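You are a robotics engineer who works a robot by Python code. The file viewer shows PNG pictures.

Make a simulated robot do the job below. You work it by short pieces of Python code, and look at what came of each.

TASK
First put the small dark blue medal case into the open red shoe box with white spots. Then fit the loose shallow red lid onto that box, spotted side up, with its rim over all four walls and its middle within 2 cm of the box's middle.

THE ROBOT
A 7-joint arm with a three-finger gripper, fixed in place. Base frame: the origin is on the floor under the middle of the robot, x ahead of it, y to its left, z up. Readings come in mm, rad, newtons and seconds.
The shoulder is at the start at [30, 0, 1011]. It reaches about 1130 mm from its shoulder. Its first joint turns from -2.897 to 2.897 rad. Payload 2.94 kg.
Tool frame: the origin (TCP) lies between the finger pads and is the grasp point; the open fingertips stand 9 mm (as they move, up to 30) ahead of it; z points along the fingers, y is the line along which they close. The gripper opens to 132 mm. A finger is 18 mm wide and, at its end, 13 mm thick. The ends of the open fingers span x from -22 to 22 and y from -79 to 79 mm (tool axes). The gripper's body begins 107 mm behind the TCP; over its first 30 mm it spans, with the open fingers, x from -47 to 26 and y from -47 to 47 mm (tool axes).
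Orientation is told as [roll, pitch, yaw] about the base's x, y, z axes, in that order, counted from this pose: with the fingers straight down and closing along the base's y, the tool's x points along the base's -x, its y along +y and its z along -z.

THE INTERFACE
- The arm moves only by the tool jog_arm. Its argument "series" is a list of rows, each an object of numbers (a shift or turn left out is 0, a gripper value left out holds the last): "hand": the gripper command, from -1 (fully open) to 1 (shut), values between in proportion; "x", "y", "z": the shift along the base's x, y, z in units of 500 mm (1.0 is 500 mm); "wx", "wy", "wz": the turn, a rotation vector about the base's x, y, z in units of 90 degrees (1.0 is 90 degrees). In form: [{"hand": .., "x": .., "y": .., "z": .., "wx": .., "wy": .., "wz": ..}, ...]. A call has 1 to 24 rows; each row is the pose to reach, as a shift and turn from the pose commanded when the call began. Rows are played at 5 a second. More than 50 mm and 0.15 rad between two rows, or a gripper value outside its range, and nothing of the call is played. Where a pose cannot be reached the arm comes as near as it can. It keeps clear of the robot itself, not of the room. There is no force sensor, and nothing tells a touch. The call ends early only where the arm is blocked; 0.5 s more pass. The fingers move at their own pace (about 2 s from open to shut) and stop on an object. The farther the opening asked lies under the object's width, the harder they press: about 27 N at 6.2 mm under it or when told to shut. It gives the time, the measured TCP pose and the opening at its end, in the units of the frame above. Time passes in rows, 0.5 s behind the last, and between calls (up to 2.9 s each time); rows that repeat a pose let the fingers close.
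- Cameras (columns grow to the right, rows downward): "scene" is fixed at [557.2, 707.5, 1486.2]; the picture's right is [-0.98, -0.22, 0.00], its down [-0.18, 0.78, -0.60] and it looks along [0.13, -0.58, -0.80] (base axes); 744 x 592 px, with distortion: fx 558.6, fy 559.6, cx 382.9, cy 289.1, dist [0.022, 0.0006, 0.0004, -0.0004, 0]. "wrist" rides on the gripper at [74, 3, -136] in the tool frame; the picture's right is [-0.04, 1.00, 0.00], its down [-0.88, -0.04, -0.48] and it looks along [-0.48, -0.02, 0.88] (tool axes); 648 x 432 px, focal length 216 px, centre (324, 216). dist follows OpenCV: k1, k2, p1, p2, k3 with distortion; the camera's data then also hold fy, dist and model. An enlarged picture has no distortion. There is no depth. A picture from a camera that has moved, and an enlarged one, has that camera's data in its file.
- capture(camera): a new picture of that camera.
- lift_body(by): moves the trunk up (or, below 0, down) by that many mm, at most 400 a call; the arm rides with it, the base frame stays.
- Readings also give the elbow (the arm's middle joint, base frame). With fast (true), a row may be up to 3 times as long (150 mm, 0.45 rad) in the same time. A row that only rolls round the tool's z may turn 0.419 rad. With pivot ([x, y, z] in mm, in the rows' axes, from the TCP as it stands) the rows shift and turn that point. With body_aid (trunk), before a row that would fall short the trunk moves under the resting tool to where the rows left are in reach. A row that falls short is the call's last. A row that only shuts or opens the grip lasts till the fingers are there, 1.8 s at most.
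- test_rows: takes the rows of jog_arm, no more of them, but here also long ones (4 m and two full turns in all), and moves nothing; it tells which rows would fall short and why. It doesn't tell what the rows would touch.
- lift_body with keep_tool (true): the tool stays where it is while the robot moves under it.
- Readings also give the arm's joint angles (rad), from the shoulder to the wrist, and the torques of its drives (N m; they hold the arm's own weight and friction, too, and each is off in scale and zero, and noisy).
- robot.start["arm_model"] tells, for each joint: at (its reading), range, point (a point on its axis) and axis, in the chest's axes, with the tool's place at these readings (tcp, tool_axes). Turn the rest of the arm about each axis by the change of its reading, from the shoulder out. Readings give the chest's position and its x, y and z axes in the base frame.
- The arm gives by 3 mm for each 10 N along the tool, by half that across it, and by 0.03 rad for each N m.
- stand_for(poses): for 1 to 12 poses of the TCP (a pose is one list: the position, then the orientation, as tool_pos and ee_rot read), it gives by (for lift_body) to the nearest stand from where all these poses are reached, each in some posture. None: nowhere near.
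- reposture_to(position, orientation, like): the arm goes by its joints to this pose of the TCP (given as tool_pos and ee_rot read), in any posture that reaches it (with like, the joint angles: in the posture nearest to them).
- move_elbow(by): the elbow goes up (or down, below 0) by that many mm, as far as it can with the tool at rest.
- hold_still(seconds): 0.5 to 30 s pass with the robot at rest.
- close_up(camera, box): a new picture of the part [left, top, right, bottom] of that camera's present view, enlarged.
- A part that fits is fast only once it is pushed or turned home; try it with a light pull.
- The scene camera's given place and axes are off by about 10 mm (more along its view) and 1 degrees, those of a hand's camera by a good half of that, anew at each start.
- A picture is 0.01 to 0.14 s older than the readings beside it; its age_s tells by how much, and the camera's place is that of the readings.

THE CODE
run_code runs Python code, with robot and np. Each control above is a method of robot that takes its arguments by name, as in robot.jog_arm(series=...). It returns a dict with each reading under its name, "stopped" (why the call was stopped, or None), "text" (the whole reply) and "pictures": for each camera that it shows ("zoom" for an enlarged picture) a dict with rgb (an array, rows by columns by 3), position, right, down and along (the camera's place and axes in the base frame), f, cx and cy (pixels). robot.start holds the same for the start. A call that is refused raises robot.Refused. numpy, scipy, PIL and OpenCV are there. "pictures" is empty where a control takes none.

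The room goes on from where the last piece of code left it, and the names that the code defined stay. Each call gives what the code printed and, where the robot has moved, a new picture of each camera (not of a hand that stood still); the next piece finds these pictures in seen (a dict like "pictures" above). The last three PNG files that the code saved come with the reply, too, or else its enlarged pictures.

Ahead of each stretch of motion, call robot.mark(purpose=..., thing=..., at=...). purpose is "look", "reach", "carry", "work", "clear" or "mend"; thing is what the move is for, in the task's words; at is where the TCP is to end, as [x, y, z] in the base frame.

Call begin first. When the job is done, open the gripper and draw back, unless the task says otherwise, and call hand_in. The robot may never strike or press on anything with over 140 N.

Request:
begin()

```text
The code runs in /workdir/runs/start0.
time: 0.0
tool_pos: [507.9, 292.9, 994.3]
ee_rot: [-0.001, 0.0, 0.001]
finger_gap: 132.0
joint angles: [-0.548, 0.178, 0.244, 1.623, 0.0, 1.093, 0.548]
joint torques: [0.66, -26.03, -20.33, -12.11, -0.1, -0.06, -0.2]
elbow: [176.3, 88.8, 1418.4]
trunk travel left (down, up): [-75.0, 465.0]
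chest position: [3.9, 1.8, 1011.4]
chest axes: [[1.0, -0.0002, -0.0038], [0.0002, 1.0, -0.0029], [0.0038, 0.0029, 1.0]]
at 0 s; pictures: scene, wrist
```

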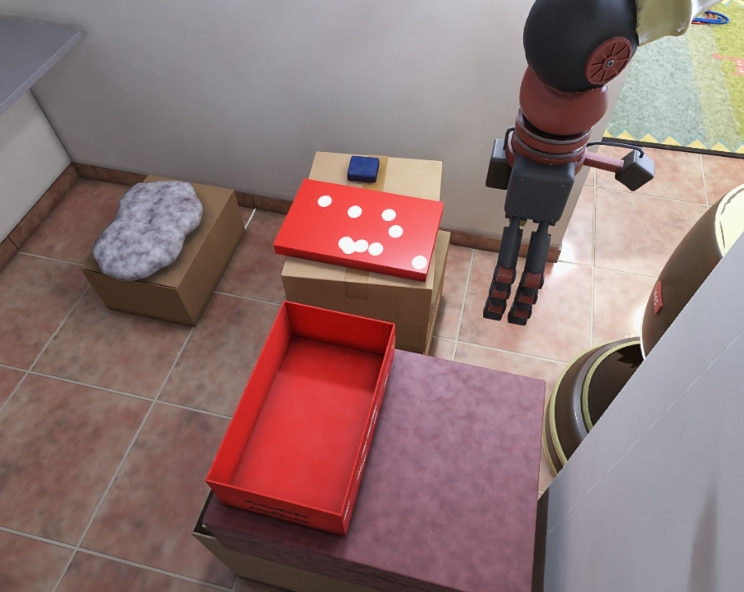

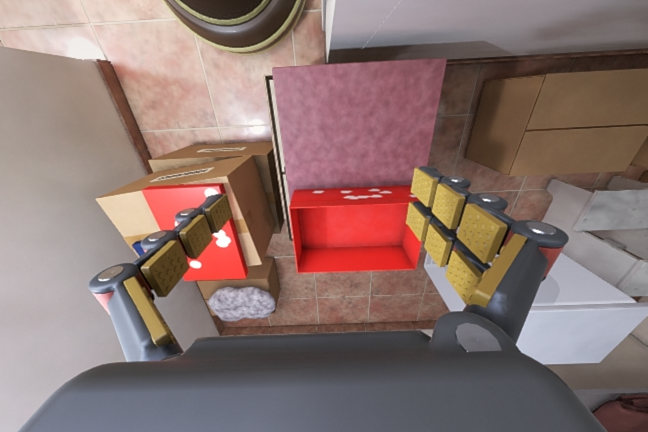

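```python
import numpy as np, cv2
from PIL import Image
print(robot.start.keys())
for k,v in robot.start.items():
    if k not in('pictures','text'): print(k,v)
for c,p in robot.start['pictures'].items():
    print(c,{k:v for k,v in p.items() if k!='rgb'})
S0=robot.start['pictures']['scene'];W0=robot.start['pictures']['wrist']
z1=robot.close_up(camera='scene',box=[260,130,470,300])
z2=robot.close_up(camera='scene',box=[180,280,440,560])
z3=robot.close_up(camera='wrist',box=[80,130,300,310])
for z in (z1,z2,z3):
    print({k:(v if k!='rgb' else v.shape) for k,v in z['pictures']['zoom'].items()})
```

```text
dict_keys(['stopped', 'text', 'time', 'tool_pos', 'ee_rot', 'finger_gap', 'joint angles', 'joint torques', 'elbow', 'trunk travel left (down, up)', 'chest position', 'chest axes', 'pictures', 'arm_model'])
stopped None
time 0.0
tool_pos [507.9, 292.9, 994.3]
ee_rot [-0.001, 0.0, 0.001]
finger_gap 132.0
joint angles [-0.548, 0.178, 0.244, 1.623, 0.0, 1.093, 0.548]
joint torques [0.66, -26.03, -20.33, -12.11, -0.1, -0.06, -0.2]
elbow [176.3, 88.8, 1418.4]
trunk travel left (down, up) [-75.0, 465.0]
chest position [3.9, 1.8, 1011.4]
chest axes [[1.0, -0.0002, -0.0038], [0.0002, 1.0, -0.0029], [0.0038, 0.0029, 1.0]]
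arm_model {'at': [-0.54821, 0.1775, 0.24417, 1.62368, 0.00017, 1.09275, 0.54838], 'range': [[-2.86234, 2.86234], [-1.46608, 2.05949], [-0.45379, 1.65806], [0.03491, 2.56563], [-2.86234, 2.86234], [-2.00713, 2.00713], [-3.00197, 3.00197]], 'point': [[26.9, -2.4, -176.8], [26.2, -3.0, 1.2], [59.1, 17.0, 221.4], [168.9, 83.9, 409.0], [285.4, 155.1, 386.3], [499.0, 285.6, 259.2], [499.5, 285.9, 189.2]], 'axis': [[0.0038, 0.0029, -1.0], [-0.5212, 0.8535, 0.0005], [-0.5212, 0.8535, 0.0005], [-0.5212, 0.8535, 0.0005], [0.7608, 0.4649, -0.4529], [-0.5211, 0.8535, 0.0007], [0.0065, 0.0047, -1.0]], 'slides': [False, False, False, False, False, False, False], 'tcp': [500.7, 286.9, -8.8], 'tool_axes': [[-1.0, 0.0002, -0.0065], [0.0001, 1.0, 0.0047], [0.0065, 0.0047, -1.0]]}
scene {'position': array([ 557.2,  707.5, 1486.2]), 'right': array([-0.9757, -0.2192,  0.    ]), 'down': array([-0.1757,  0.782 , -0.598 ]), 'along': array([ 0.1311, -0.5835, -0.8015]), 'f': 558.6, 'cx': 382.9, 'cy': 289.1, 'fy': 559.6, 'dist': array([ 0.022 ,  0.0006,  0.0004, -0.0004,  0.    ]), 'model': 'radial', 'age_s': 0.072}
wrist {'position': array([ 433.2,  295.1, 1131.6]), 'right': array([ 4.42e-02,  9.99e-01, -9.00e-04]), 'down': array([ 0.879 , -0.0384,  0.4752]), 'along': array([ 0.4747, -0.0219, -0.8799]), 'f': 216.2, 'cx': 324.0, 'cy': 216.0, 'age_s': 0.044}
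{'position': array([ 557.2,  707.5, 1486.2]), 'right': array([-0.9757, -0.2192,  0.    ]), 'down': array([-0.1757,  0.782 , -0.598 ]), 'along': array([ 0.1311, -0.5835, -0.8015]), 'f': 1945.1, 'cx': 434.0, 'cy': 552.0, 'age_s': 0.072, 'rgb': (590, 744, 3)}
{'position': array([ 557.2,  707.5, 1486.2]), 'right': array([-0.9757, -0.2192,  0.    ]), 'down': array([-0.1757,  0.782 , -0.598 ]), 'along': array([ 0.1311, -0.5835, -0.8015]), 'f': 1186.2, 'cx': 526.0, 'cy': 19.2, 'age_s': 0.072, 'rgb': (590, 744, 3)}
{'position': array([ 433.2,  295.1, 1131.6]), 'right': array([ 4.42e-02,  9.99e-01, -9.00e-04]), 'down': array([ 0.879 , -0.0384,  0.4752]), 'along': array([ 0.4747, -0.0219, -0.8799]), 'f': 518.9, 'cx': 645.6, 'cy': 206.4, 'age_s': 0.044, 'rgb': (432, 648, 3)}
at 0 s; pictures: 002_zoom.png, 003_zoom.png, 004_zoom.png
```

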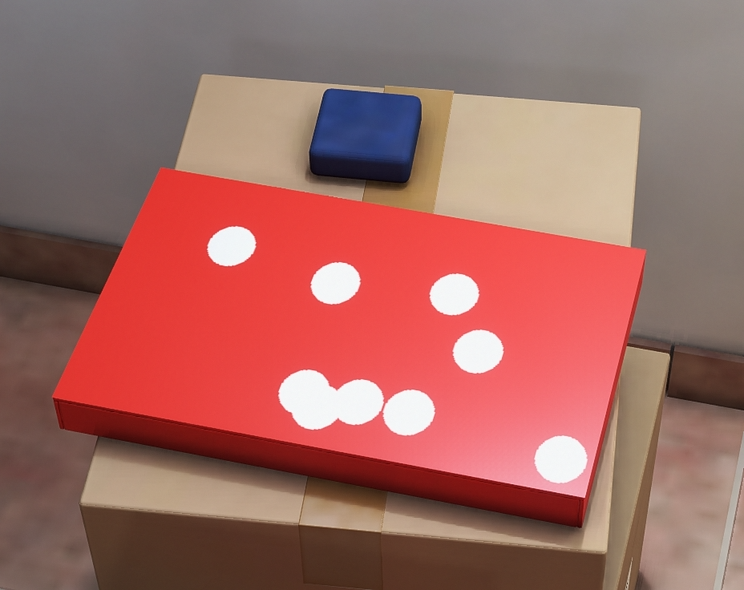

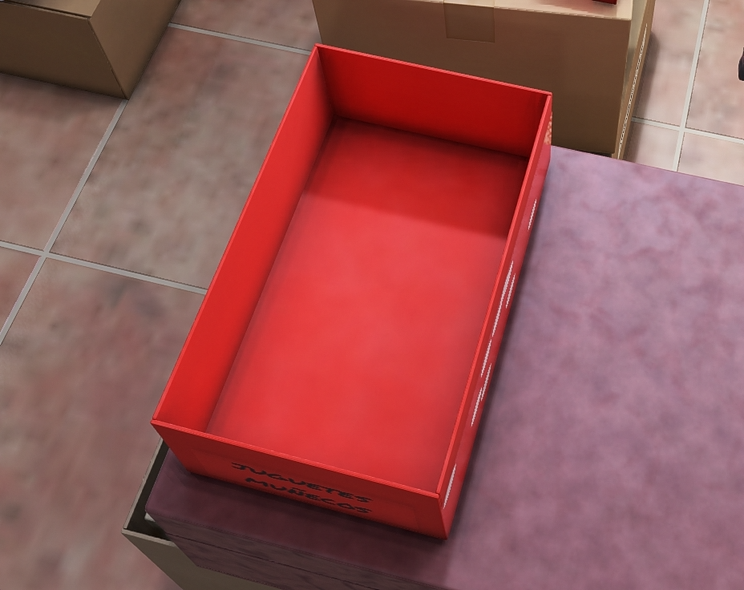

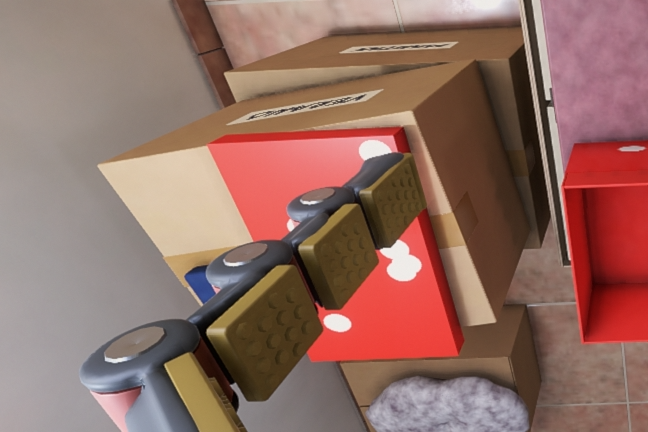

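```python
Z1,Z2,Z3=[z['pictures']['zoom'] for z in (z1,z2,z3)]
Z4=robot.close_up(camera='wrist',box=[275,170,435,290])['pictures']['zoom']
Z5=robot.close_up(camera='scene',box=[460,130,670,340])['pictures']['zoom']
Z6=robot.close_up(camera='wrist',box=[390,140,590,350])['pictures']['zoom']
def ray(P,u,v):
    if 'dist' in P:
        K=np.array([[P['f'],0,P['cx']],[0,P['fy'],P['cy']],[0,0,1]])
        x,y=cv2.undistortPoints(np.array([[[u,v]]],float),K,P['dist'])[0,0]
    else:
        x=(u-P['cx'])/P['f'];y=(v-P['cy'])/P['f']
    d=P['right']*x+P['down']*y+P['along']
    return np.array(P['position'],float),d/np.linalg.norm(d)
def tri(*obs):
    A=np.zeros((3,3));b=np.zeros(3);rs=[]
    for P,u,v in obs:
        o,d=ray(P,u,v);M=np.eye(3)-np.outer(d,d);A+=M;b+=M@o;rs.append((o,M))
    X=np.linalg.solve(A,b)
    return X,[float(np.linalg.norm(M@(X-o))) for o,M in rs]
def onz(P,u,v,z):
    o,d=ray(P,u,v);return o+d*(z-o[2])/d[2]
def proj(P,X):
    X=np.array(X,float)-P['position'];z=X@P['along'];x=X@P['right']/z;y=X@P['down']/z
    if 'dist' in P:
        k1,k2,p1,p2,k3=P['dist'];r2=x*x+y*y;s=1+k1*r2+k2*r2*r2
        x,y=x*s+2*p1*x*y+p2*(r2+2*x*x),y*s+p1*(r2+2*y*y)+2*p2*x*y
        return np.array([P['cx']+P['f']*x,P['cy']+P['fy']*y])
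    return np.array([P['cx']+P['f']*x,P['cy']+P['f']*y])
np.set_printoptions(precision=1,suppress=True)
```

```text
at 0 s; pictures: 005_zoom.png, 006_zoom.png, 007_zoom.png
```

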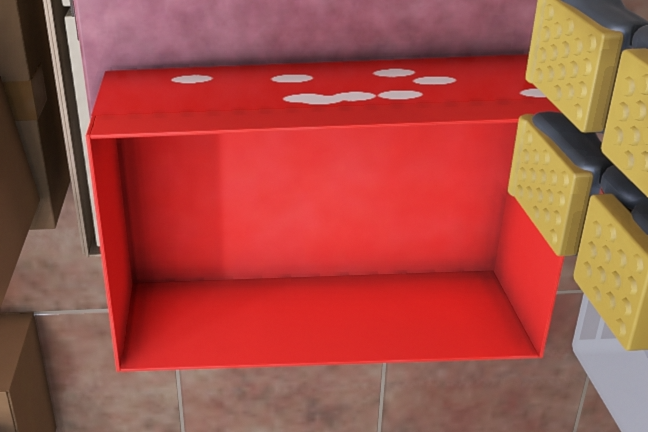

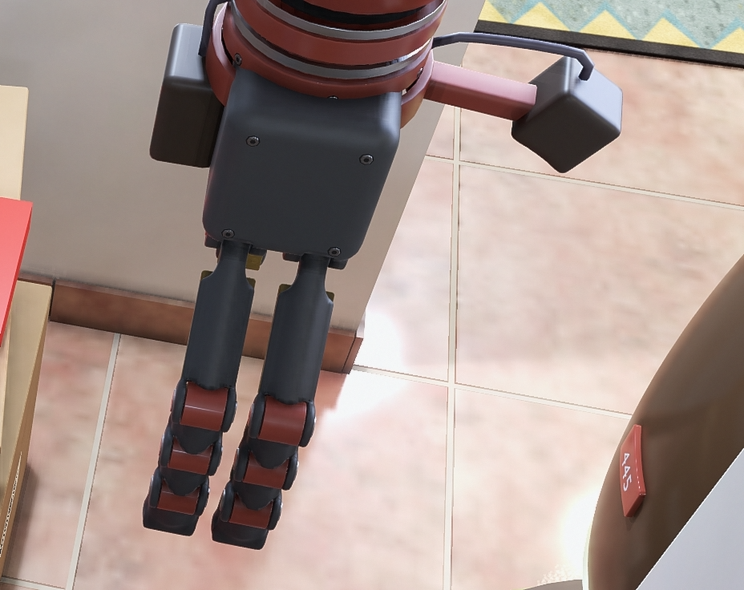

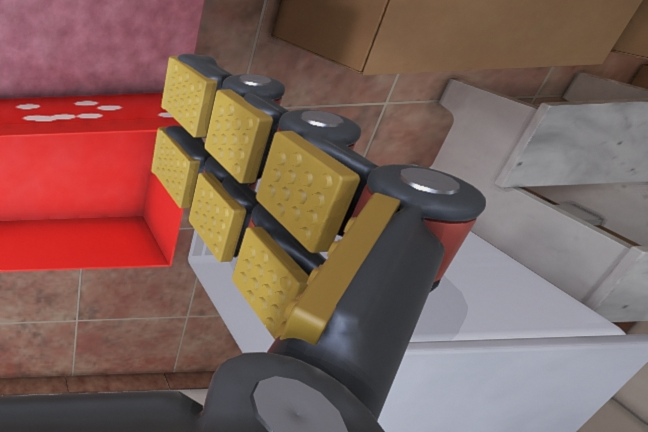

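```python
for n,o in {
'box -x-y':[(Z4,88,134),(Z2,551,94)],
'box +x-y':[(Z4,118,371),(Z2,317,44)],
'box +x+y':[(Z4,543,358),(Z2,152,423)],
'boxin floor +x-y':[(Z4,134,282),(Z2,335,117)],
'lid -x-y':[(Z1,646,250),(Z3,209,145)],
'lid -x+y':[(Z1,586,497),(Z3,403,127)],
'lid +x+y':[(Z1,53,398),(Z3,457,355)],
'lid +x-y':[(Z1,161,167),(Z3,311,362)],
'lid bot +x+y':[(Z1,61,428),(Z3,464,342)],
'carton -x-y':[(Z1,640,108),(Z3,98,163)],
'carton -x+y':[(Z1,606,552),(Z3,413,110)],
'carton +x+y':[(Z1,80,503),(Z3,476,325)],
'spot':[(Z1,231,246),(Z3,337,323)],
'spot2':[(Z1,560,459),(Z3,375,150)],
'pink -x-y':[(S0,545,380),(W0,273,67)],
}.items():
    print(n,*tri(*o))
```

```text
box -x-y [647.  204.6 696.1] [5.085542193512064, 5.085542193512096]
box +x-y [842.3 202.5 698.6] [6.258172200944726, 6.258172200944651]
box +x+y [848.3 517.2 695.5] [7.820048435439351, 7.8200484354393405]
boxin floor +x-y [839.8 205.5 593.3] [6.166359951208457, 6.166359951208425]
lid -x-y [ 620.2 -185.9  612.5] [3.7291093295238453, 3.72910932952391]
lid -x+y [617.1  21.1 608.6] [10.362873989252217, 10.362873989252208]
lid +x+y [949.6   4.5 597.3] [5.954852341226078, 5.954852341225915]
lid +x-y [ 944.8 -196.2  605.7] [5.763019994549861, 5.763019994549809]
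lid bot +x+y [946.8   8.  574.5] [5.759147456790396, 5.759147456790399]
carton -x-y [ 649.8 -363.   573.9] [4.376186326115987, 4.3761863261161285]
carton -x+y [605.3  24.1 572.1] [4.413614290681498, 4.413614290681562]
carton +x+y [936.4  25.2 540.3] [4.195265905984398, 4.1952659059844395]
spot [ 880.2 -139.6  602.2] [5.342178441372569, 5.342178441372511]
spot2 [642.5 -20.6 593.8] [4.755395563378879, 4.755395563378967]
pink -x-y [374.3 191.3 593.6] [4.22449238479528, 4.224492384795315]
at 0 s; pictures: none, as the robot has not moved
```

```python
for n,(u,v) in dict(a=(326,88),b=(421,96),c=(411,160),d=(309,153)).items(): print('case',onz(Z1,u,v,600))
for n,(u,v) in dict(a=(161,167),b=(646,250),c=(586,497),d=(53,398)).items(): print('lid',onz(Z1,u,v,603))
for n,(u,v) in dict(a=(202,74),b=(640,108),c=(606,552),d=(80,503)).items(): print('carton',onz(Z1,u,v,575))
for (u,v) in [(317,44),(551,94),(441,498),(152,423)]: print('box',onz(Z2,u,v,697))
for (u,v) in [(450,245),(558,263),(250,208),(80,177)]: print('wall',onz(S0,u,v,0))
for (u,v) in [(545,380),(396,350),(203,525),(533,591)]: print('pink',onz(S0,u,v,593))
for (u,v) in [(273,67),(446,59)]: print('pinkw',onz(W0,u,v,593))
Z7=robot.close_up(camera='scene',box=[325,140,405,204])['pictures']['zoom']
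Z8=robot.close_up(camera='scene',box=[195,450,365,560])['pictures']['zoom']
Z9=robot.close_up(camera='scene',box=[270,280,410,380])['pictures']['zoom']
```

```text
case [ 862.8 -311.9  600. ]
case [ 796.8 -318.1  600. ]
case [ 788.9 -253.6  600. ]
case [ 857.3 -245.3  600. ]
lid [ 948.7 -207.2  603. ]
lid [ 622.1 -200.8  603. ]
lid [624.5   6.5 603. ]
lid [950.8   1.9 603. ]
carton [ 961.8 -335.9  575. ]
carton [ 650.2 -368.4  575. ]
carton [608.2  22.1 575. ]
carton [920.   54.8 575. ]
box [847.4 195.1 697. ]
box [650.7 200.8 697. ]
box [655.7 516.7 697. ]
box [854.7 512.6 697. ]
wall [ 611.9 -615.3    0. ]
wall [ 238.3 -615.2    0. ]
wall [1364.2 -632.4    0. ]
wall [2061.9 -645.     0. ]
pink [378.3 190.2 593. ]
pink [649.  188.4 593. ]
pink [871.  549.5 593. ]
pink [379.5 529.4 593. ]
pinkw [370.1 192.  593. ]
pinkw [372.3 545.5 593. ]
at 0 s; pictures: 008_zoom.png, 009_zoom.png, 010_zoom.png
```

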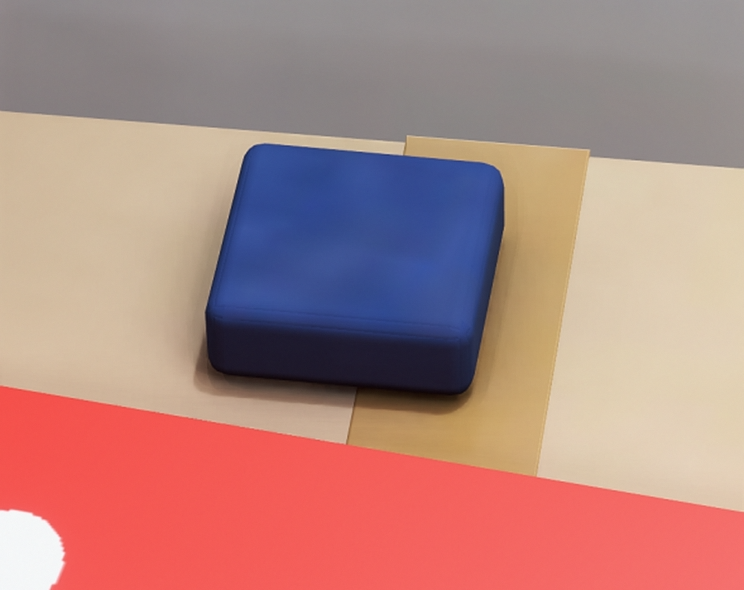

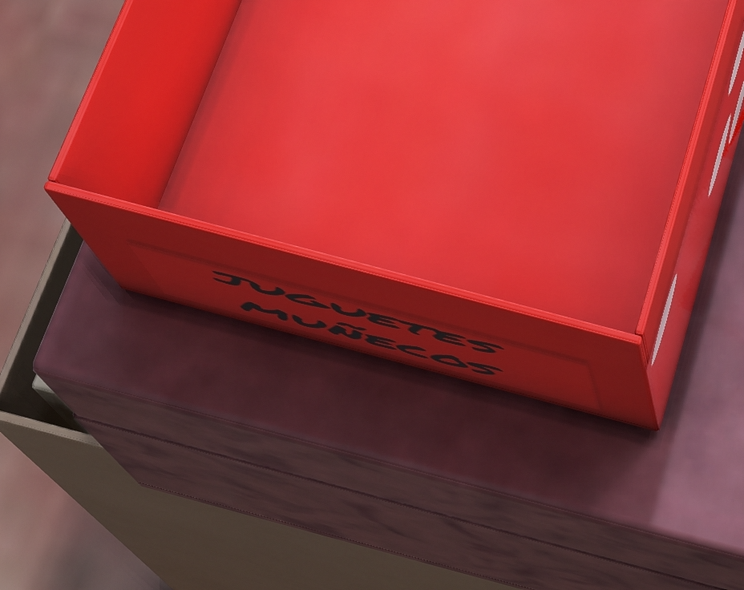

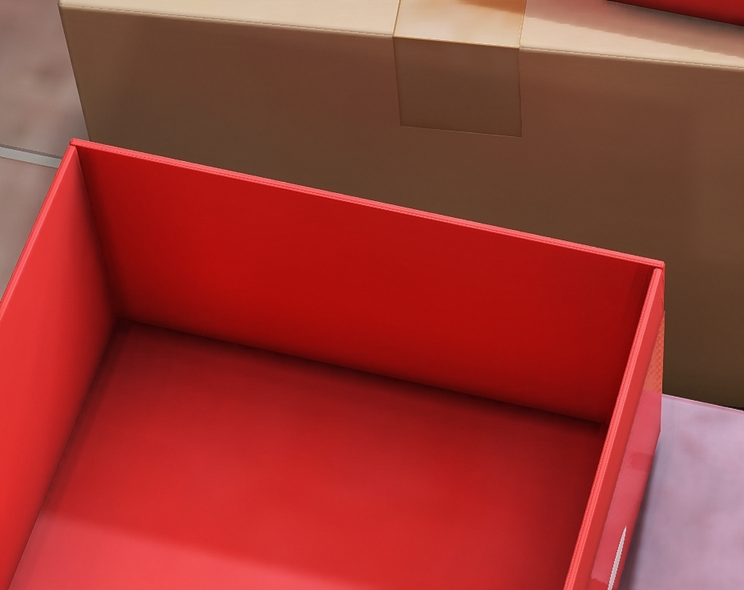

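```python
from scipy.spatial.transform import Rotation as Rot, Slerp
R0=np.diag([-1.,1,-1])
def rpy(r,p,y): return Rot.from_euler('xyz',[r,p,y],degrees=True)
def axes(rot): return rot.as_matrix()@R0
def from_axes(z,y):
    z=np.array(z,float);z/=np.linalg.norm(z);y=np.array(y,float);y-=z*(y@z);y/=np.linalg.norm(y)
    return Rot.from_matrix(np.c_[np.cross(y,z),y,z]@R0)
cmd={'p':np.array(robot.start['tool_pos'],float),'R':Rot.from_euler('xyz',robot.start['ee_rot']),'h':-1.0}
def g2h(g): return float(np.clip(1-g/66.,-1,1))
def row(p,R,h):
    d=(np.array(p,float)-cmd['p'])/500;w=(R*cmd['R'].inv()).as_rotvec()/(np.pi/2)
    return dict(x=float(d[0]),y=float(d[1]),z=float(d[2]),wx=float(w[0]),wy=float(w[1]),wz=float(w[2]),hand=float(h))
def path(wps,step=45,rstep=0.13,ease=True,smooth=0):
    """wps: list of (p,R,h) after the present command; returns evenly paced poses with soft start and end"""
    W=[(cmd['p'],cmd['R'],cmd['h'])]+[(np.array(p,float),R,h) for p,R,h in wps]
    L=[max(np.linalg.norm(b[0]-a[0])/step,(b[1]*a[1].inv()).magnitude()/rstep,1e-3) for a,b in zip(W,W[1:])]
    c=np.r_[0,np.cumsum(L)];T=c[-1]
    n=int(np.ceil(T+(1 if ease else 0)));n=max(n,1)
    w=np.ones(n)
    if ease and n>=3: w[0]=w[-1]=0.5
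    s=np.cumsum(w)/w.sum()*T
    sl=Slerp(c,Rot.concatenate([x[1] for x in W]));P=np.array([x[0] for x in W]);H=[x[2] for x in W]
    out=[]
    for i,t in enumerate(s):
        t=min(t,T);r=min(smooth,t,T-t)
        ts=np.linspace(t-r,t+r,9) if r>0 else [t]
        p=np.mean([[np.interp(q,c,P[:,k]) for k in range(3)] for q in ts],0)
        out.append((p,sl(t),float(np.interp(t,c,H))))
    return out
LOG=[]
def show(r):
    print('t',r['time'],'stop',r['stopped'],'pos',r['tool_pos'],'rot',np.degrees(r['ee_rot']),'gap',r['finger_gap'])
    print(' cmd',cmd['p'],cmd['R'].as_euler('xyz',degrees=True),'q',r['joint angles'],'tq',r['joint torques'],'elbow',r['elbow'])
def play(poses,**kw):
    assert len(poses)<=24,len(poses)
    r=robot.jog_arm(series=[row(*x) for x in poses],**kw)
    cmd['p'],cmd['R'],cmd['h']=np.array(poses[-1][0],float),poses[-1][1],poses[-1][2]
    LOG.append(r);show(r)
    if r['stopped']: print(r['text'])
    return r
def test(poses):
    r=robot.test_rows(series=[row(*x) for x in poses]);print(r['text']);return r
Rc=rpy(0,-8,6)
Rp=rpy(0,-25,-1)
test([((812,-284,690),Rc,-.4),((826,-282,605),Rc,-.4),((815,-270,720),Rc,-.4),((760,150,790),Rc,-.4),((750,350,780),Rc,-.4),((750,350,625),Rc,-.4),((750,350,780),Rc,-.4),((965,-97,680),Rp,-1),((965,-97,600),Rp,-1),((915,-97,600),Rp,-1)])
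for yy in (1,-1):
  for pit in (0,10):
    a=np.radians(pit)
    Rg=from_axes([np.cos(a),0,-np.sin(a)],[0,0,yy]);Rb=rpy(0,0,90)*Rg
    print('--- y',yy,'pitch',pit,Rg.as_euler('xyz',degrees=True))
    test([((700,-97,750),rpy(0,-25,0),-1),((530,-97,590),Rg,0),((570,-97,590),Rg,0),((570,-97,760),Rg,0),((750,180,760),Rb,0),((750,180,700),Rb,0),((750,100,700),Rb,0)])
```

```text
every row is in reach
--- y 1 pitch 0 [ 90.   0. -90.]
every row is in reach
--- y 1 pitch 10 [ 80.   0. -90.]
every row is in reach
--- y -1 pitch 0 [-90.   0.  90.]
every row is in reach
--- y -1 pitch 10 [-80.   0.  90.]
every row is in reach
at 0 s; pictures: scene, wrist
```

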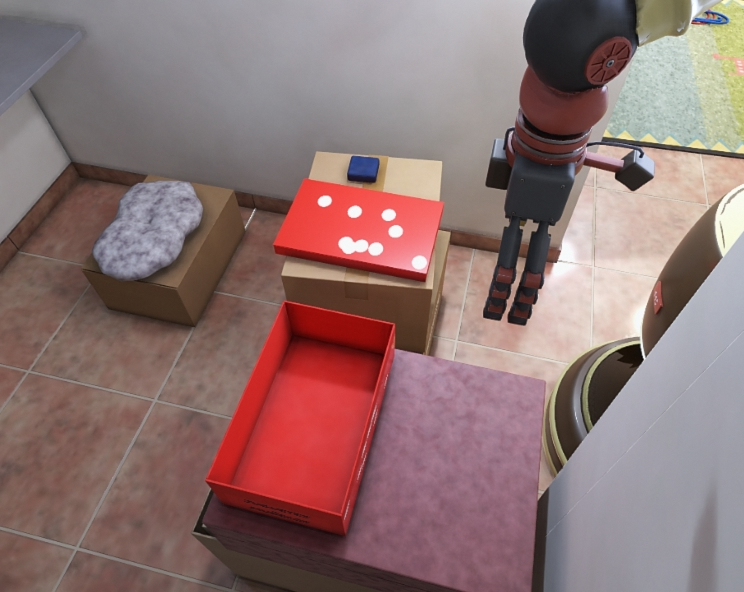

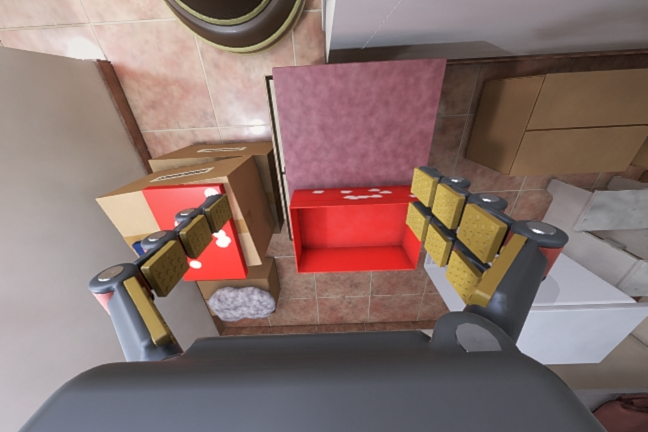

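```python
robot.mark(purpose='reach',thing='small dark blue medal case',at=[824,-282,605])
ps=path([((780,-225,790),Rc,g2h(96)),((811,-281,700),Rc,g2h(92))],smooth=1.5)
print(len(ps))
r=play(ps)
```

```text
18
t 4.9 stop None pos [810.0, -282.7, 701.9] rot [-0.2 -7.9  6. ] gap 92.6
 cmd [ 811. -281.  700.] [ 0. -8.  6.] q [0.368, 1.037, 0.211, 0.878, 0.08, 0.887, -0.518] tq [0.88, -44.29, -25.65, -11.99, 0.02, -0.16, -0.23] elbow [420.3, -149.2, 1159.2]
at 5 s; pictures: scene, wrist
```

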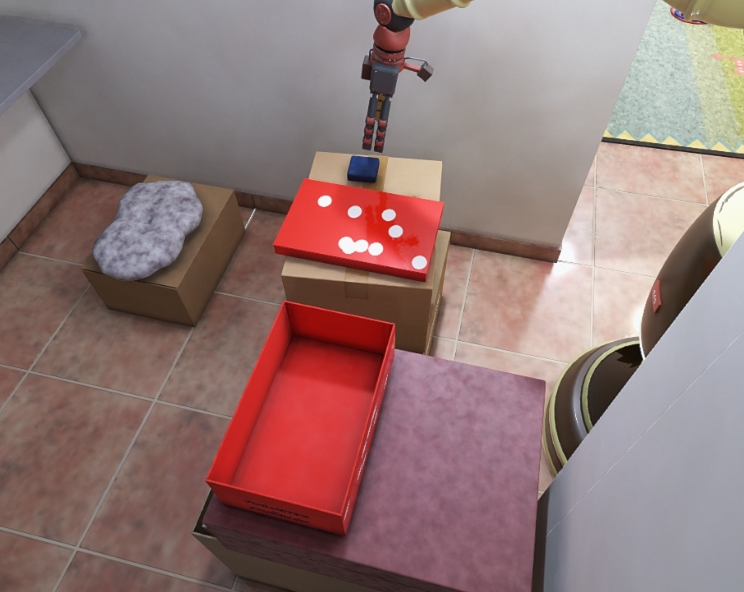

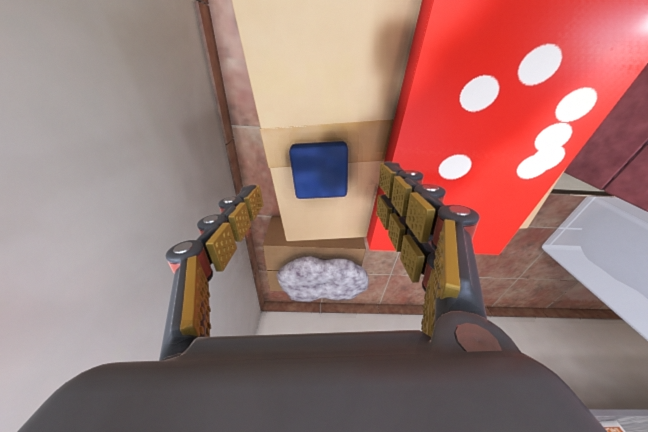

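```python
W1=seen['wrist'];S1=seen['scene'];r1=r
print({k:v for k,v in W1.items() if k!='rgb'})
A1=robot.close_up(camera='wrist',box=[235,110,415,260])['pictures']['zoom']
A2=robot.close_up(camera='wrist',box=[350,20,648,270])['pictures']['zoom']
A3=robot.close_up(camera='scene',box=[310,70,450,190])['pictures']['zoom']
```

```text
{'position': array([ 717.6, -287.1,  827.1]), 'right': array([-0.1,  1. ,  0. ]), 'down': array([0.8, 0. , 0.6]), 'along': array([ 0.6,  0. , -0.8]), 'f': 216.2, 'cx': 324.0, 'cy': 216.0, 'age_s': 0.032}
at 5 s; pictures: 019_zoom.png, 020_zoom.png, 021_zoom.png
```

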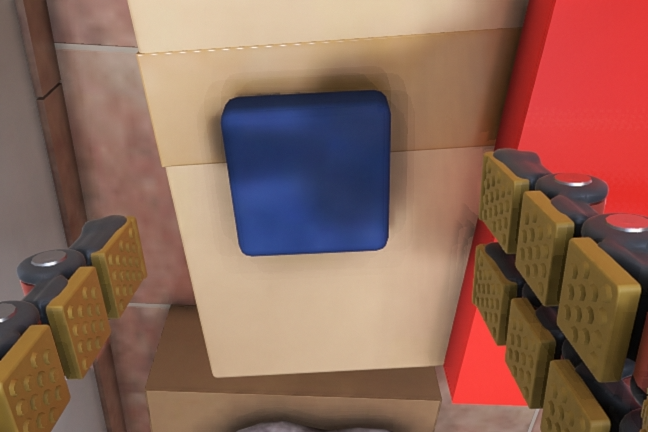

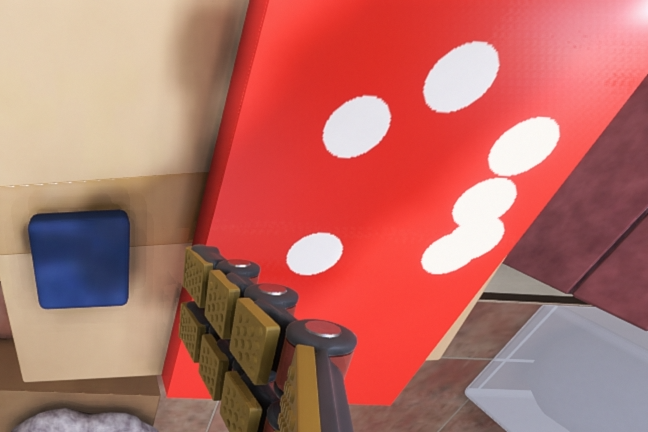

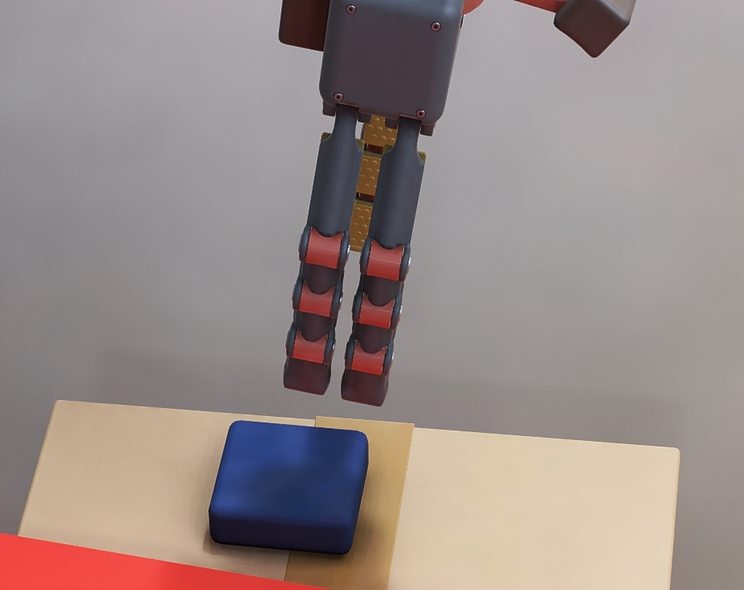

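```python
from scipy.optimize import least_squares
from scipy import ndimage as ndi
def blob(P,u,v):
    im=P['rgb'].astype(float);m=im[...,1]>0.62*im[...,0]
    lab,_=ndi.label(m);l=lab[int(v),int(u)];ys,xs=np.nonzero(lab==l)
    return xs.mean()+.5,ys.mean()+.5,len(xs)
sp={'s1':[(Z1,231,246),(A2,314,253),(Z3,337,323)],'s2':[(Z1,335,283),(A2,356,126)],'s3':[(Z1,454,294),(A2,461,76)],'s4':[(Z1,478,351)],}
for k,o in sp.items(): print(k,[blob(*x) for x in o])
```

```text
s1 [(np.float64(231.71102150537635), np.float64(246.27217741935485), 1488), (np.float64(314.70558659217875), np.float64(253.87094972067038), 1790), (np.float64(337.44871794871796), np.float64(322.9025641025641), 390)]
s2 [(np.float64(335.5923172242875), np.float64(283.2453531598513), 1614), (np.float64(356.84208), np.float64(126.8776), 3125)]
s3 [(np.float64(454.43304130162704), np.float64(294.49937421777224), 1598), (np.float64(461.5154571653131), np.float64(76.96974063400576), 3817)]
s4 [(np.float64(478.2546082949309), np.float64(351.72235023041475), 1736)]
at 5 s; pictures: none, as the robot has not moved
```

```python
CAL={'s':np.zeros(6),'w':np.zeros(6)}
def is_scene(P): return np.linalg.norm(np.array(P['position'])-S0['position'])<1
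def corr(P,cal=None):
    cal=cal or CAL
    c=cal['s'] if is_scene(P) else cal['w']
    B=np.c_[P['right'],P['down'],P['along']];U,_,Vt=np.linalg.svd(B);B=U@Vt
    B2=B@Rot.from_rotvec(c[3:]).as_matrix()
    Q=dict(P);Q['position']=np.array(P['position'])+B@c[:3];Q['right'],Q['down'],Q['along']=B2.T
    return Q
def tool(r): return np.array(r['tool_pos'],float),axes(Rot.from_euler('xyz',r['ee_rot']))
def rect(q,sx,sy,z):
    a=q[2];c,s=np.cos(a),np.sin(a);dx,dy=sx*q[3]/2,sy*q[4]/2
    return np.array([q[0]+c*dx-s*dy,q[1]+s*dx+c*dy,z])
V0=dict(s=np.zeros(6),w=np.zeros(6),lid=np.array([786,-99,-.01,327,208,603,25.]),box=np.array([750,357,-.02,198,316,697,105.]),car=np.array([785,-157,.1,314,392,575.]),
 s1=np.array([880,-140.]),s2=np.array([820,-120.]),s3=np.array([740,-120.]),s5=np.array([642,-20.]),t1=np.array([780,-354.]),t2=np.array([830,-350.]),pink=np.array([374,191,593.]),
 k1=np.array([-25,47,-150.]),k2=np.array([15,47,-150.]),k3=np.array([-25,47,-110.]),k4=np.array([15,47,-110.]))
L_=lambda sx,sy,b=0:(lambda V:rect(V['lid'],sx,sy,V['lid'][5]-b*V['lid'][6]))
B_=lambda sx,sy,b=0:(lambda V:rect(V['box'],sx,sy,V['box'][5]-b*V['box'][6]))
C_=lambda sx,sy:(lambda V:rect(V['car'],sx,sy,V['car'][5]))
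SP=lambda k:(lambda V:np.r_[V[k],V['lid'][5]])
TP=lambda k:(lambda V:np.r_[V[k],V['car'][5]])
def KP(k,r):
    p,A=tool(r);return lambda V:p+A@V[k]
rs=robot.start
OBS=[(L_(-1,-1),Z1,646,250,1),(L_(-1,1),Z1,586,497,1),(L_(1,1),Z1,53,398,1),(L_(1,-1),Z1,161,167,1),(L_(1,1,1),Z1,61,429,1),(L_(-1,1,1),Z1,581,527,1),
(L_(-1,-1),Z3,209,145,1.5),(L_(-1,1),Z3,403,127,1.5),(L_(1,1),Z3,457,355,1.5),(L_(1,-1),Z3,311,362,2),(L_(1,1,1),Z3,464,342,2),
(L_(1,-1),A1,453,404,1.5),(L_(1,1),A2,391,405,1.5),(L_(1,-1,1),A1,443,366,3),
(SP('s1'),Z1,231.7,246.3,.6),(SP('s1'),A2,314.7,253.6,.6),(SP('s1'),Z3,337.4,322.9,.7),(SP('s2'),Z1,335.6,283.2,.6),(SP('s2'),A2,356.8,127.2,.7),(SP('s3'),Z1,454.4,294.5,.6),(SP('s3'),A2,461.3,77.4,.7),
(SP('s5'),Z1,560.5,459,1),(SP('s5'),Z3,375,150,2),
(C_(-1,-1),Z1,641,107,1.5),(C_(1,-1),Z1,202,73,1.5),(C_(-1,1),Z1,606,552,2),(C_(1,1),Z1,80,503,2),(C_(-1,-1),Z3,97,163,1.5),(C_(-1,1),Z3,413,110,2),(C_(1,-1),A1,213,378,1.5),
(TP('t1'),Z7,590,149,2),(TP('t2'),Z7,407,135,2),(TP('t1'),A1,137,53,1.5),(TP('t2'),A1,162,166,1.5),
(B_(-1,-1),Z4,87,134,1.5),(B_(1,-1),Z4,117,372,1.5),(B_(1,1),Z4,544,358,1.5),(B_(-1,-1,1),Z4,105,71,2),
(B_(-1,-1),Z9,664,262,1.5),(B_(1,-1),Z9,71,139,1.5),(B_(1,1),Z8,45,186,1.5),(B_(-1,1),Z8,643,341,1.5),(B_(-1,1,1),Z8,658,431,2),(B_(1,1,1),Z8,127,291,3),
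(lambda V:V['pink'],S0,545.5,380,1),(lambda V:V['pink'],W0,273,67,1),
(KP('k1',rs),Z5,252,141,2),(KP('k2',rs),Z5,366,159,2),(KP('k3',rs),Z5,228,234,2),(KP('k4',rs),Z5,334,251,2),
(KP('k1',r1),A3,351,9,2),(KP('k2',r1),A3,436,27,2),(KP('k3',r1),A3,338,97,2),(KP('k4',r1),A3,420,114,2)]
EXTRA=[lambda V:[(V['lid'][5]-V['lid'][6]-V['car'][5])/.5]]
def BA(V0,OBS,verbose=True):
    keys=list(V0);sz=[len(V0[k]) for k in keys];ix=np.r_[0,np.cumsum(sz)]
    un=lambda x:{k:x[ix[i]:ix[i+1]] for i,k in enumerate(keys)}
    def f(x):
        V=un(x);res=[];cache={}
        for fn,P,u,v,s in OBS:
            if id(P) not in cache: cache[id(P)]=corr(P,V)
            res+=list((proj(cache[id(P)],fn(V))-[u,v])/s)
        res+=list(V['s']/[7,7,12,.012,.012,.012])+list(V['w']/[4,4,5,.008,.008,.008])
        for e in EXTRA: res+=list(e(V))
        return np.array(res)
    s=least_squares(f,np.concatenate([V0[k] for k in keys]),x_scale='jac',loss='soft_l1',f_scale=2)
    V=un(s.x);sd=un(np.sqrt(np.diag(np.linalg.pinv(s.jac.T@s.jac))))
    if verbose:
        with np.printoptions(precision=3,suppress=True):
            for k in keys: print(k,V[k],'+-',sd[k])
        e=s.fun[:2*len(OBS)].reshape(-1,2);print('rms',np.sqrt((e**2).mean()),[(i,e[i].round(1)) for i in range(len(e)) if np.abs(e[i]).max()>2])
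    return V
V=BA(V0,OBS);CAL={'s':V['s'],'w':V['w']}
for a,b in [((222,100),(506,165)),((389,88),(474,328)),((388,252),(207,310)),((241,257),(247,141))]:
    print('case',*tri((corr(A1),*a),(corr(Z7),*b)))
```

```text
s [27.441 -2.29   9.735 -0.001 -0.013 -0.011] +- [5.383 4.403 5.745 0.002 0.002 0.004]
w [ 2.541  3.308  1.232  0.003 -0.015  0.01 ] +- [3.934 4.286 4.64  0.004 0.002 0.003]
lid [774.514 -94.799  -0.005 321.396 203.544 611.431  31.934] +- [4.682 3.997 0.005 1.323 1.232 4.604 1.037]
box [732.031 356.139  -0.005 193.47  308.418 710.374 109.215] +- [5.17  3.964 0.004 1.542 2.246 5.693 2.535]
car [ 775.49  -155.189    0.118  310.974  391.304  578.894] +- [4.719 4.092 0.004 1.65  1.836 4.801]
s1 [ 864.22 -126.98] +- [4.893 6.496]
s2 [ 795.4   -121.371] +- [4.716 3.983]
s3 [ 717.606 -108.746] +- [4.706 4.099]
s5 [632.659 -15.034] +- [4.786 4.201]
t1 [ 778.79  -351.803] +- [5.402 4.11 ]
t2 [ 825.046 -347.102] +- [4.743 4.056]
pink [372.511 196.319 620.973] +- [ 5.455  5.443 10.315]
k1 [   4.808   29.337 -162.381] +- [4.772 9.187 7.707]
k2 [  38.7     26.604 -160.037] +- [4.712 8.279 7.064]
k3 [   4.738   28.866 -122.315] +- [4.764 8.049 7.357]
k4 [  38.391   26.643 -120.419] +- [4.711 7.533 6.933]
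rms 20.235299257297065 [(2, array([-1. , -3.6])), (5, array([0.2, 2.3])), (6, array([-3.3, -0.6])), (7, array([-9.3,  5.3])), (8, array([0.2, 2.3])), (11, array([19.4, -0.2])), (12, array([25.6,  1.3])), (13, array([ 8.9, -1.9])), (14, array([ 3.4, 20.5])), (15, array([-18.6, 126.9])), (16, array([ 9.4, -1.8])), (17, array([ 2.7, -0.1])), (18, array([  0.5, 154.4])), (19, array([ 0.3, 40.6])), (27, array([-0.9,  2.1])), (29, array([ 3.1, -1.1])), (30, array([-6.5, -0.8])), (32, array([  0.1, -14.4])), (33, array([  0.5, -11. ])), (34, array([-3.8, -2.2])), (36, array([5.4, 0.1])), (37, array([ 0.1, -2.8]))]
case [ 792.7 -317.9  599.9] [3.3224216074301403, 3.3224216074304307]
case [ 786.1 -257.5  598.5] [3.2927370502577706, 3.292737050257699]
case [ 853.8 -250.   598.8] [4.2078656214365004, 4.207865621436627]
case [ 859.7 -312.5  600.1] [3.115259883292836, 3.1152598832927105]
at 5 s; pictures: none, as the robot has not moved
```

```python
OBS[15]=(SP('s2'),A2,314.7,253.6,.6)
OBS[18]=(SP('s3'),A2,356.8,127.2,.7)
OBS[20]=(SP('s4'),A2,461.3,77.4,.7)
OBS.append((SP('s4'),Z1,478.3,351.7,.6));V0['s4']=np.array([700,-80.])
V=BA(V0,OBS);CAL={'s':V['s'],'w':V['w']}
for a,b in [((222,100),(506,165)),((389,88),(474,328)),((388,252),(207,310)),((241,257),(247,141))]:
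    print('case',*tri((corr(A1),*a),(corr(Z7),*b)))
```

```text
s [ 5.625  8.66  -5.801 -0.002 -0.006 -0.015] +- [4.297 4.374 4.96  0.002 0.002 0.002]
w [-1.194  2.394 -1.223  0.     0.004  0.001] +- [3.775 3.818 4.481 0.003 0.001 0.002]
lid [790.79  -96.164   0.004 329.649 210.225 589.561  29.132] +- [3.975 3.763 0.003 0.955 0.828 4.528 0.681]
box [749.074 365.752  -0.004 200.057 319.707 688.946 113.494] +- [4.104 3.74  0.003 1.113 1.663 5.146 2.293]
car [ 790.097 -155.36     0.123  318.018  398.696  560.473] +- [4.031 3.814 0.003 1.26  1.43  4.605]
s1 [ 888.156 -141.038] +- [3.96 3.76]
s2 [ 813.634 -124.941] +- [3.96  3.755]
s3 [ 737.788 -133.313] +- [4.001 3.802]
s5 [645.253 -16.879] +- [4.071 3.917]
t1 [ 790.992 -358.058] +- [4.077 3.864]
t2 [ 840.408 -352.019] +- [4.062 3.83 ]
pink [370.685 189.469 579.734] +- [4.636 5.231 9.555]
k1 [  -9.227   44.199 -162.502] +- [3.97  8.168 6.837]
k2 [  24.995   43.371 -161.919] +- [3.955 7.342 6.288]
k3 [  -9.032   44.793 -122.826] +- [3.972 7.316 6.641]
k4 [  24.929   43.808 -122.254] +- [3.96  6.866 6.296]
s4 [712.007 -89.079] +- [4.017 3.83 ]
rms 0.884708246845073 [(7, array([-6. ,  5.1]))]
case [ 803.3 -320.9  582.1] [1.6803528683071969, 1.6803528683071713]
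case [ 794.8 -255.5  584.1] [2.476267934452495, 2.4762679344525265]
case [ 865.9 -246.5  584.3] [0.3614467369485993, 0.36144673694849655]
case [ 873.9 -314.2  582.5] [0.1349351414253212, 0.1349351414251233]
at 5 s; pictures: none, as the robot has not moved
```

```python
OBS[7]=(L_(-1,1),Z3,403,127,8)
def FP(r,xc,sw,sy,zk,dy=0):
    p,A=tool(r);g=r['finger_gap']/2
    return lambda V:p+A@np.array([xc+sw*V['pw'][0],sy*(g+dy),V[zk][0]])
V0.update(pw=np.array([9.]),z0=np.array([9.]),z1=np.array([20.]))
FO=[(FP(rs,13,1,1,'z0'),Z6,169,56,1.5),(FP(rs,13,-1,1,'z0'),Z6,161,107,1.5),(FP(rs,-13,1,1,'z0'),Z6,157,128,1.5),(FP(rs,-13,-1,1,'z0'),Z6,151,174,1.5),
(FP(rs,0,1,-1,'z0'),Z3,412,153,1.5),(FP(rs,0,-1,-1,'z0'),Z3,427,209,1.5),
(FP(r1,13,1,1,'z1'),A1,486,153,1.5),(FP(r1,13,-1,1,'z1'),A1,479,217,1.5),(FP(r1,-13,1,1,'z1'),A1,477,244,1.5),(FP(r1,-13,-1,1,'z1'),A1,473,303,1.5),
(FP(r1,0,1,-1,'z1'),A1,134,217,1.5),(FP(r1,0,-1,-1,'z1'),A1,147,272,1.5),
(FP(rs,-13,0,1,'z0',12),Z5,168,532,3),(FP(rs,13,0,1,'z0',12),Z5,237,546,3),
(FP(r1,-13,0,1,'z1',12),A3,305,392,3),(FP(r1,13,0,1,'z1',12),A3,362,404,3)]
EXTRA=[lambda V:[(V['lid'][5]-V['lid'][6]-V['car'][5])/.5,(V['z0'][0]-8.5)/1,(V['k1'][0]+V['k2'][0])/2,(V['k3'][0]+V['k4'][0])/2]]
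V=BA(V0,OBS+FO);CAL={'s':V['s'],'w':V['w']}
cs=[]
for a,b in [((222,100),(506,165)),((389,88),(474,328)),((388,252),(207,310)),((241,257),(247,141))]:
    X,e=tri((corr(A1),*a),(corr(Z7),*b));cs.append(X);print('case',X,e)
print(np.mean(cs,0))
B1=robot.close_up(camera='wrist',box=[365,150,475,260])['pictures']['zoom']
B2=robot.close_up(camera='wrist',box=[175,170,285,280])['pictures']['zoom']
```

```text
s [-2.679 10.663 -2.552 -0.002 -0.007 -0.015] +- [1.613 1.511 3.106 0.001 0.001 0.002]
w [ 1.939  6.949  5.408 -0.002  0.004  0.002] +- [0.386 0.654 1.163 0.002 0.001 0.002]
lid [798.97  -93.006   0.004 328.899 209.576 587.938  29.135] +- [0.597 0.61  0.002 0.834 0.751 1.26  0.662]
box [757.041 368.185  -0.004 199.549 318.77  687.53  113.153] +- [1.342 0.828 0.002 1.008 1.45  2.156 2.228]
car [ 798.217 -151.933    0.122  317.384  397.86   558.9  ] +- [0.762 0.849 0.003 1.185 1.31  1.443]
s1 [ 896.046 -137.754] +- [0.726 0.767]
s2 [ 821.653 -121.637] +- [0.564 0.582]
s3 [ 745.971 -130.028] +- [0.533 0.586]
s5 [653.65  -13.749] +- [0.797 0.999]
t1 [ 799.005 -354.159] +- [0.647 0.725]
t2 [ 848.349 -348.2  ] +- [0.683 0.721]
pink [380.082 193.373 580.242] +- [1.892 3.35  7.922]
k1 [ -17.364   43.542 -156.926] +- [0.675 5.579 4.31 ]
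k2 [  16.966   42.984 -156.543] +- [0.7   4.803 3.793]
k3 [ -17.201   44.603 -117.506] +- [0.661 4.885 4.189]
k4 [  16.848   43.736 -117.024] +- [0.684 4.432 3.851]
s4 [720.292 -85.935] +- [0.565 0.659]
pw [8.96] +- [0.17]
z0 [8.346] +- [0.986]
z1 [23.651] +- [1.207]
rms 1.1517187429491318 [(55, array([4.3, 0.5])), (56, array([4.1, 0.2])), (57, array([4.5, 0.3])), (58, array([ 3.7, -1.6])), (59, array([4.8, 0.1])), (60, array([ 4.4, -2.2])), (61, array([-3.2, -0.7])), (62, array([-2.1,  0.7])), (63, array([-2.2,  1.1])), (64, array([-2.6, -0.3])), (66, array([-2.1,  2.2]))]
case [ 811.2 -317.1  580.6] [1.8266676855463886, 1.8266676855462751]
case [ 802.8 -251.8  582.5] [2.5815619919984867, 2.5815619919986967]
case [ 873.8 -242.9  582.7] [0.2777315454073829, 0.27773154540727457]
case [ 881.8 -310.5  580.9] [0.015797690062368697, 0.015797690062101456]
[ 842.4 -280.6  581.7]
at 5 s; pictures: 022_zoom.png, 023_zoom.png
```

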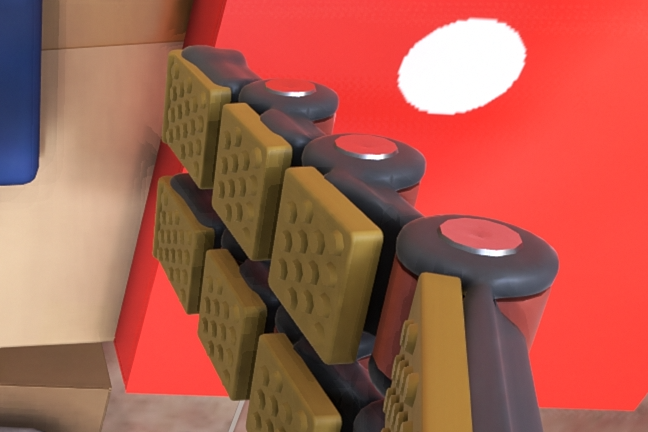

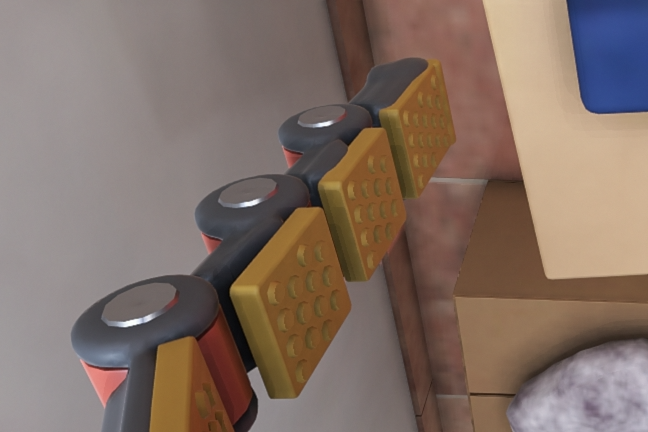

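```python
Rc=rpy(0,-8,6.7)
robot.mark(purpose='reach',thing='small dark blue medal case',at=[840,-280,594])
ps=path([((834,-280.5,640),Rc,g2h(92)),((840,-280,594),Rc,g2h(92))],step=28,smooth=.7)
ps+=[(ps[-1][0],Rc,g2h(58))]
print(len(ps));r=play(ps)
```

```text
6
t 7.2 stop None pos [838.6, -284.6, 596.6] rot [ 0.3 -8.   6.5] gap 57.6
 cmd [ 840. -280.  594.] [ 0.  -8.   6.7] q [0.36, 1.321, 0.148, 0.648, 0.087, 0.894, -0.522] tq [0.32, -47.9, -25.76, -11.89, -0.09, -0.35, -0.14] elbow [445.0, -153.7, 1047.7]
at 7 s; pictures: scene, wrist
```

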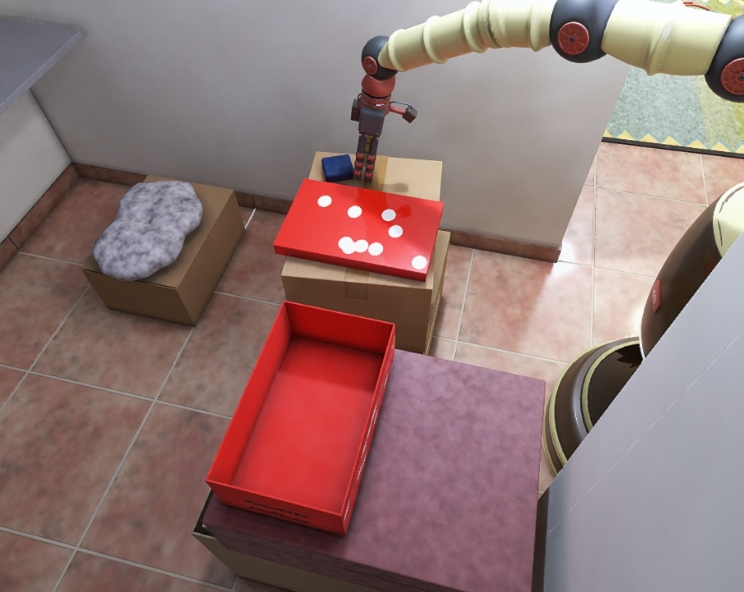

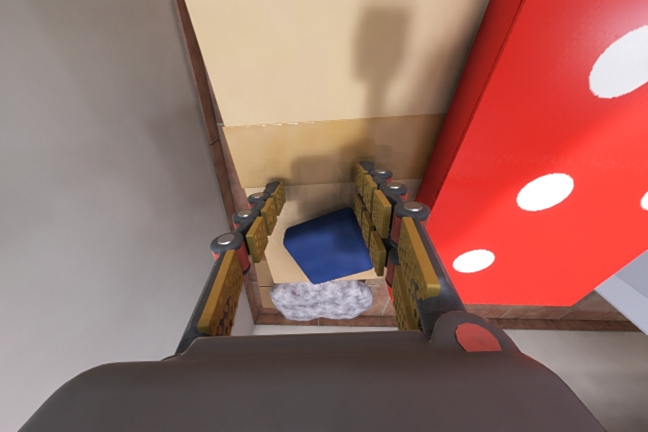

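```python
W2=seen['wrist'];r2=r
print(r['text'])
C1=robot.close_up(camera='scene',box=[305,120,405,200])['pictures']['zoom']
C2=robot.close_up(camera='wrist',box=[200,105,470,305])['pictures']['zoom']
C3=robot.close_up(camera='wrist',box=[400,0,648,320])['pictures']['zoom']
print(robot.capture(camera='wrist')['text'])
```

```text
time: 7.2
tool_pos: [838.6, -284.6, 596.6]
ee_rot: [0.005, -0.14, 0.113]
finger_gap: 57.6
joint angles: [0.36, 1.321, 0.148, 0.648, 0.087, 0.894, -0.522]
joint torques: [0.32, -47.9, -25.76, -11.89, -0.09, -0.35, -0.14]
elbow: [445.0, -153.7, 1047.7]
joints allow a turn about the tool's z of: [3.491, -2.443]
trunk travel left (down, up): [-75.0, 465.0]
chest position: [6.9, -2.1, 1010.0]
chest axes: [[1.0, 0.0, -0.0071], [0.0, 1.0, 0.0015], [0.0071, -0.0015, 1.0]]
taken
at 7 s; pictures: 026_zoom.png, 027_zoom.png, 028_zoom.png
```

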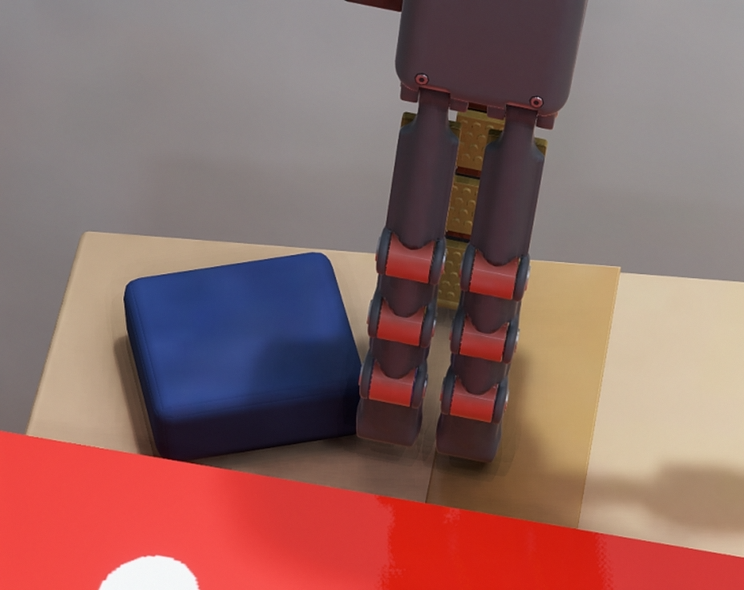

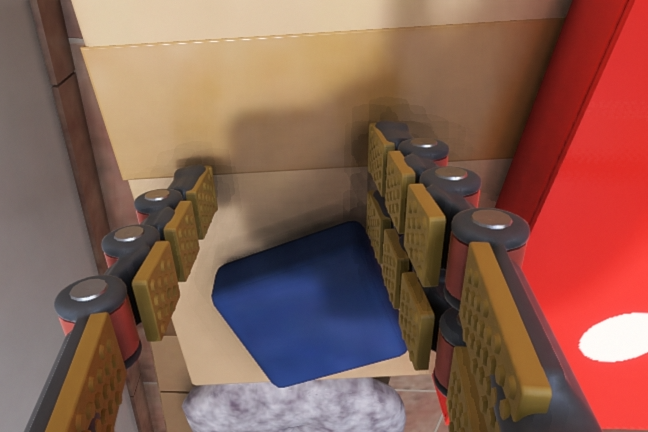

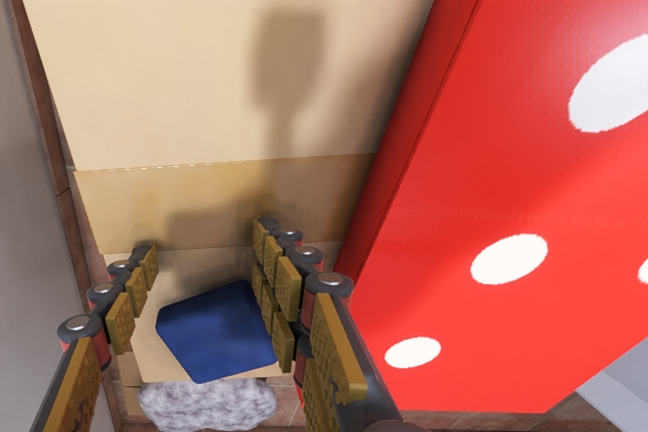

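```python
print(blob(C3,412,352),blob(C3,509,259))
for n,fn,P in [('t1',TP('t1'),C2),('t2',TP('t2'),C2),('c+-',C_(1,-1),C2),('s1',SP('s1'),C3),('s2',SP('s2'),C3),('lid++',L_(1,1),C3),('k3',KP('k3',r2),C1),('k4',KP('k4',r2),C1)]:
    print(n,proj(corr(P),fn(V)))
D1=robot.close_up(camera='wrist',box=[255,145,395,255])['pictures']['zoom']
D2=robot.close_up(camera='wrist',box=[265,195,395,295])['pictures']['zoom']
```

```text
(np.float64(412.8649177760376), np.float64(352.5587314017228), 1277) (np.float64(509.3657205240175), np.float64(259.30458515283846), 2748)
t1 [82.9 45.5]
t2 [124.7 179.2]
c+- [193.8 387.4]
s1 [414.6 353.6]
s2 [512.  260.2]
lid++ [547.3 413.9]
k3 [419.7  75. ]
k4 [534.4  97.2]
at 7 s; pictures: 030_zoom.png, 031_zoom.png
```

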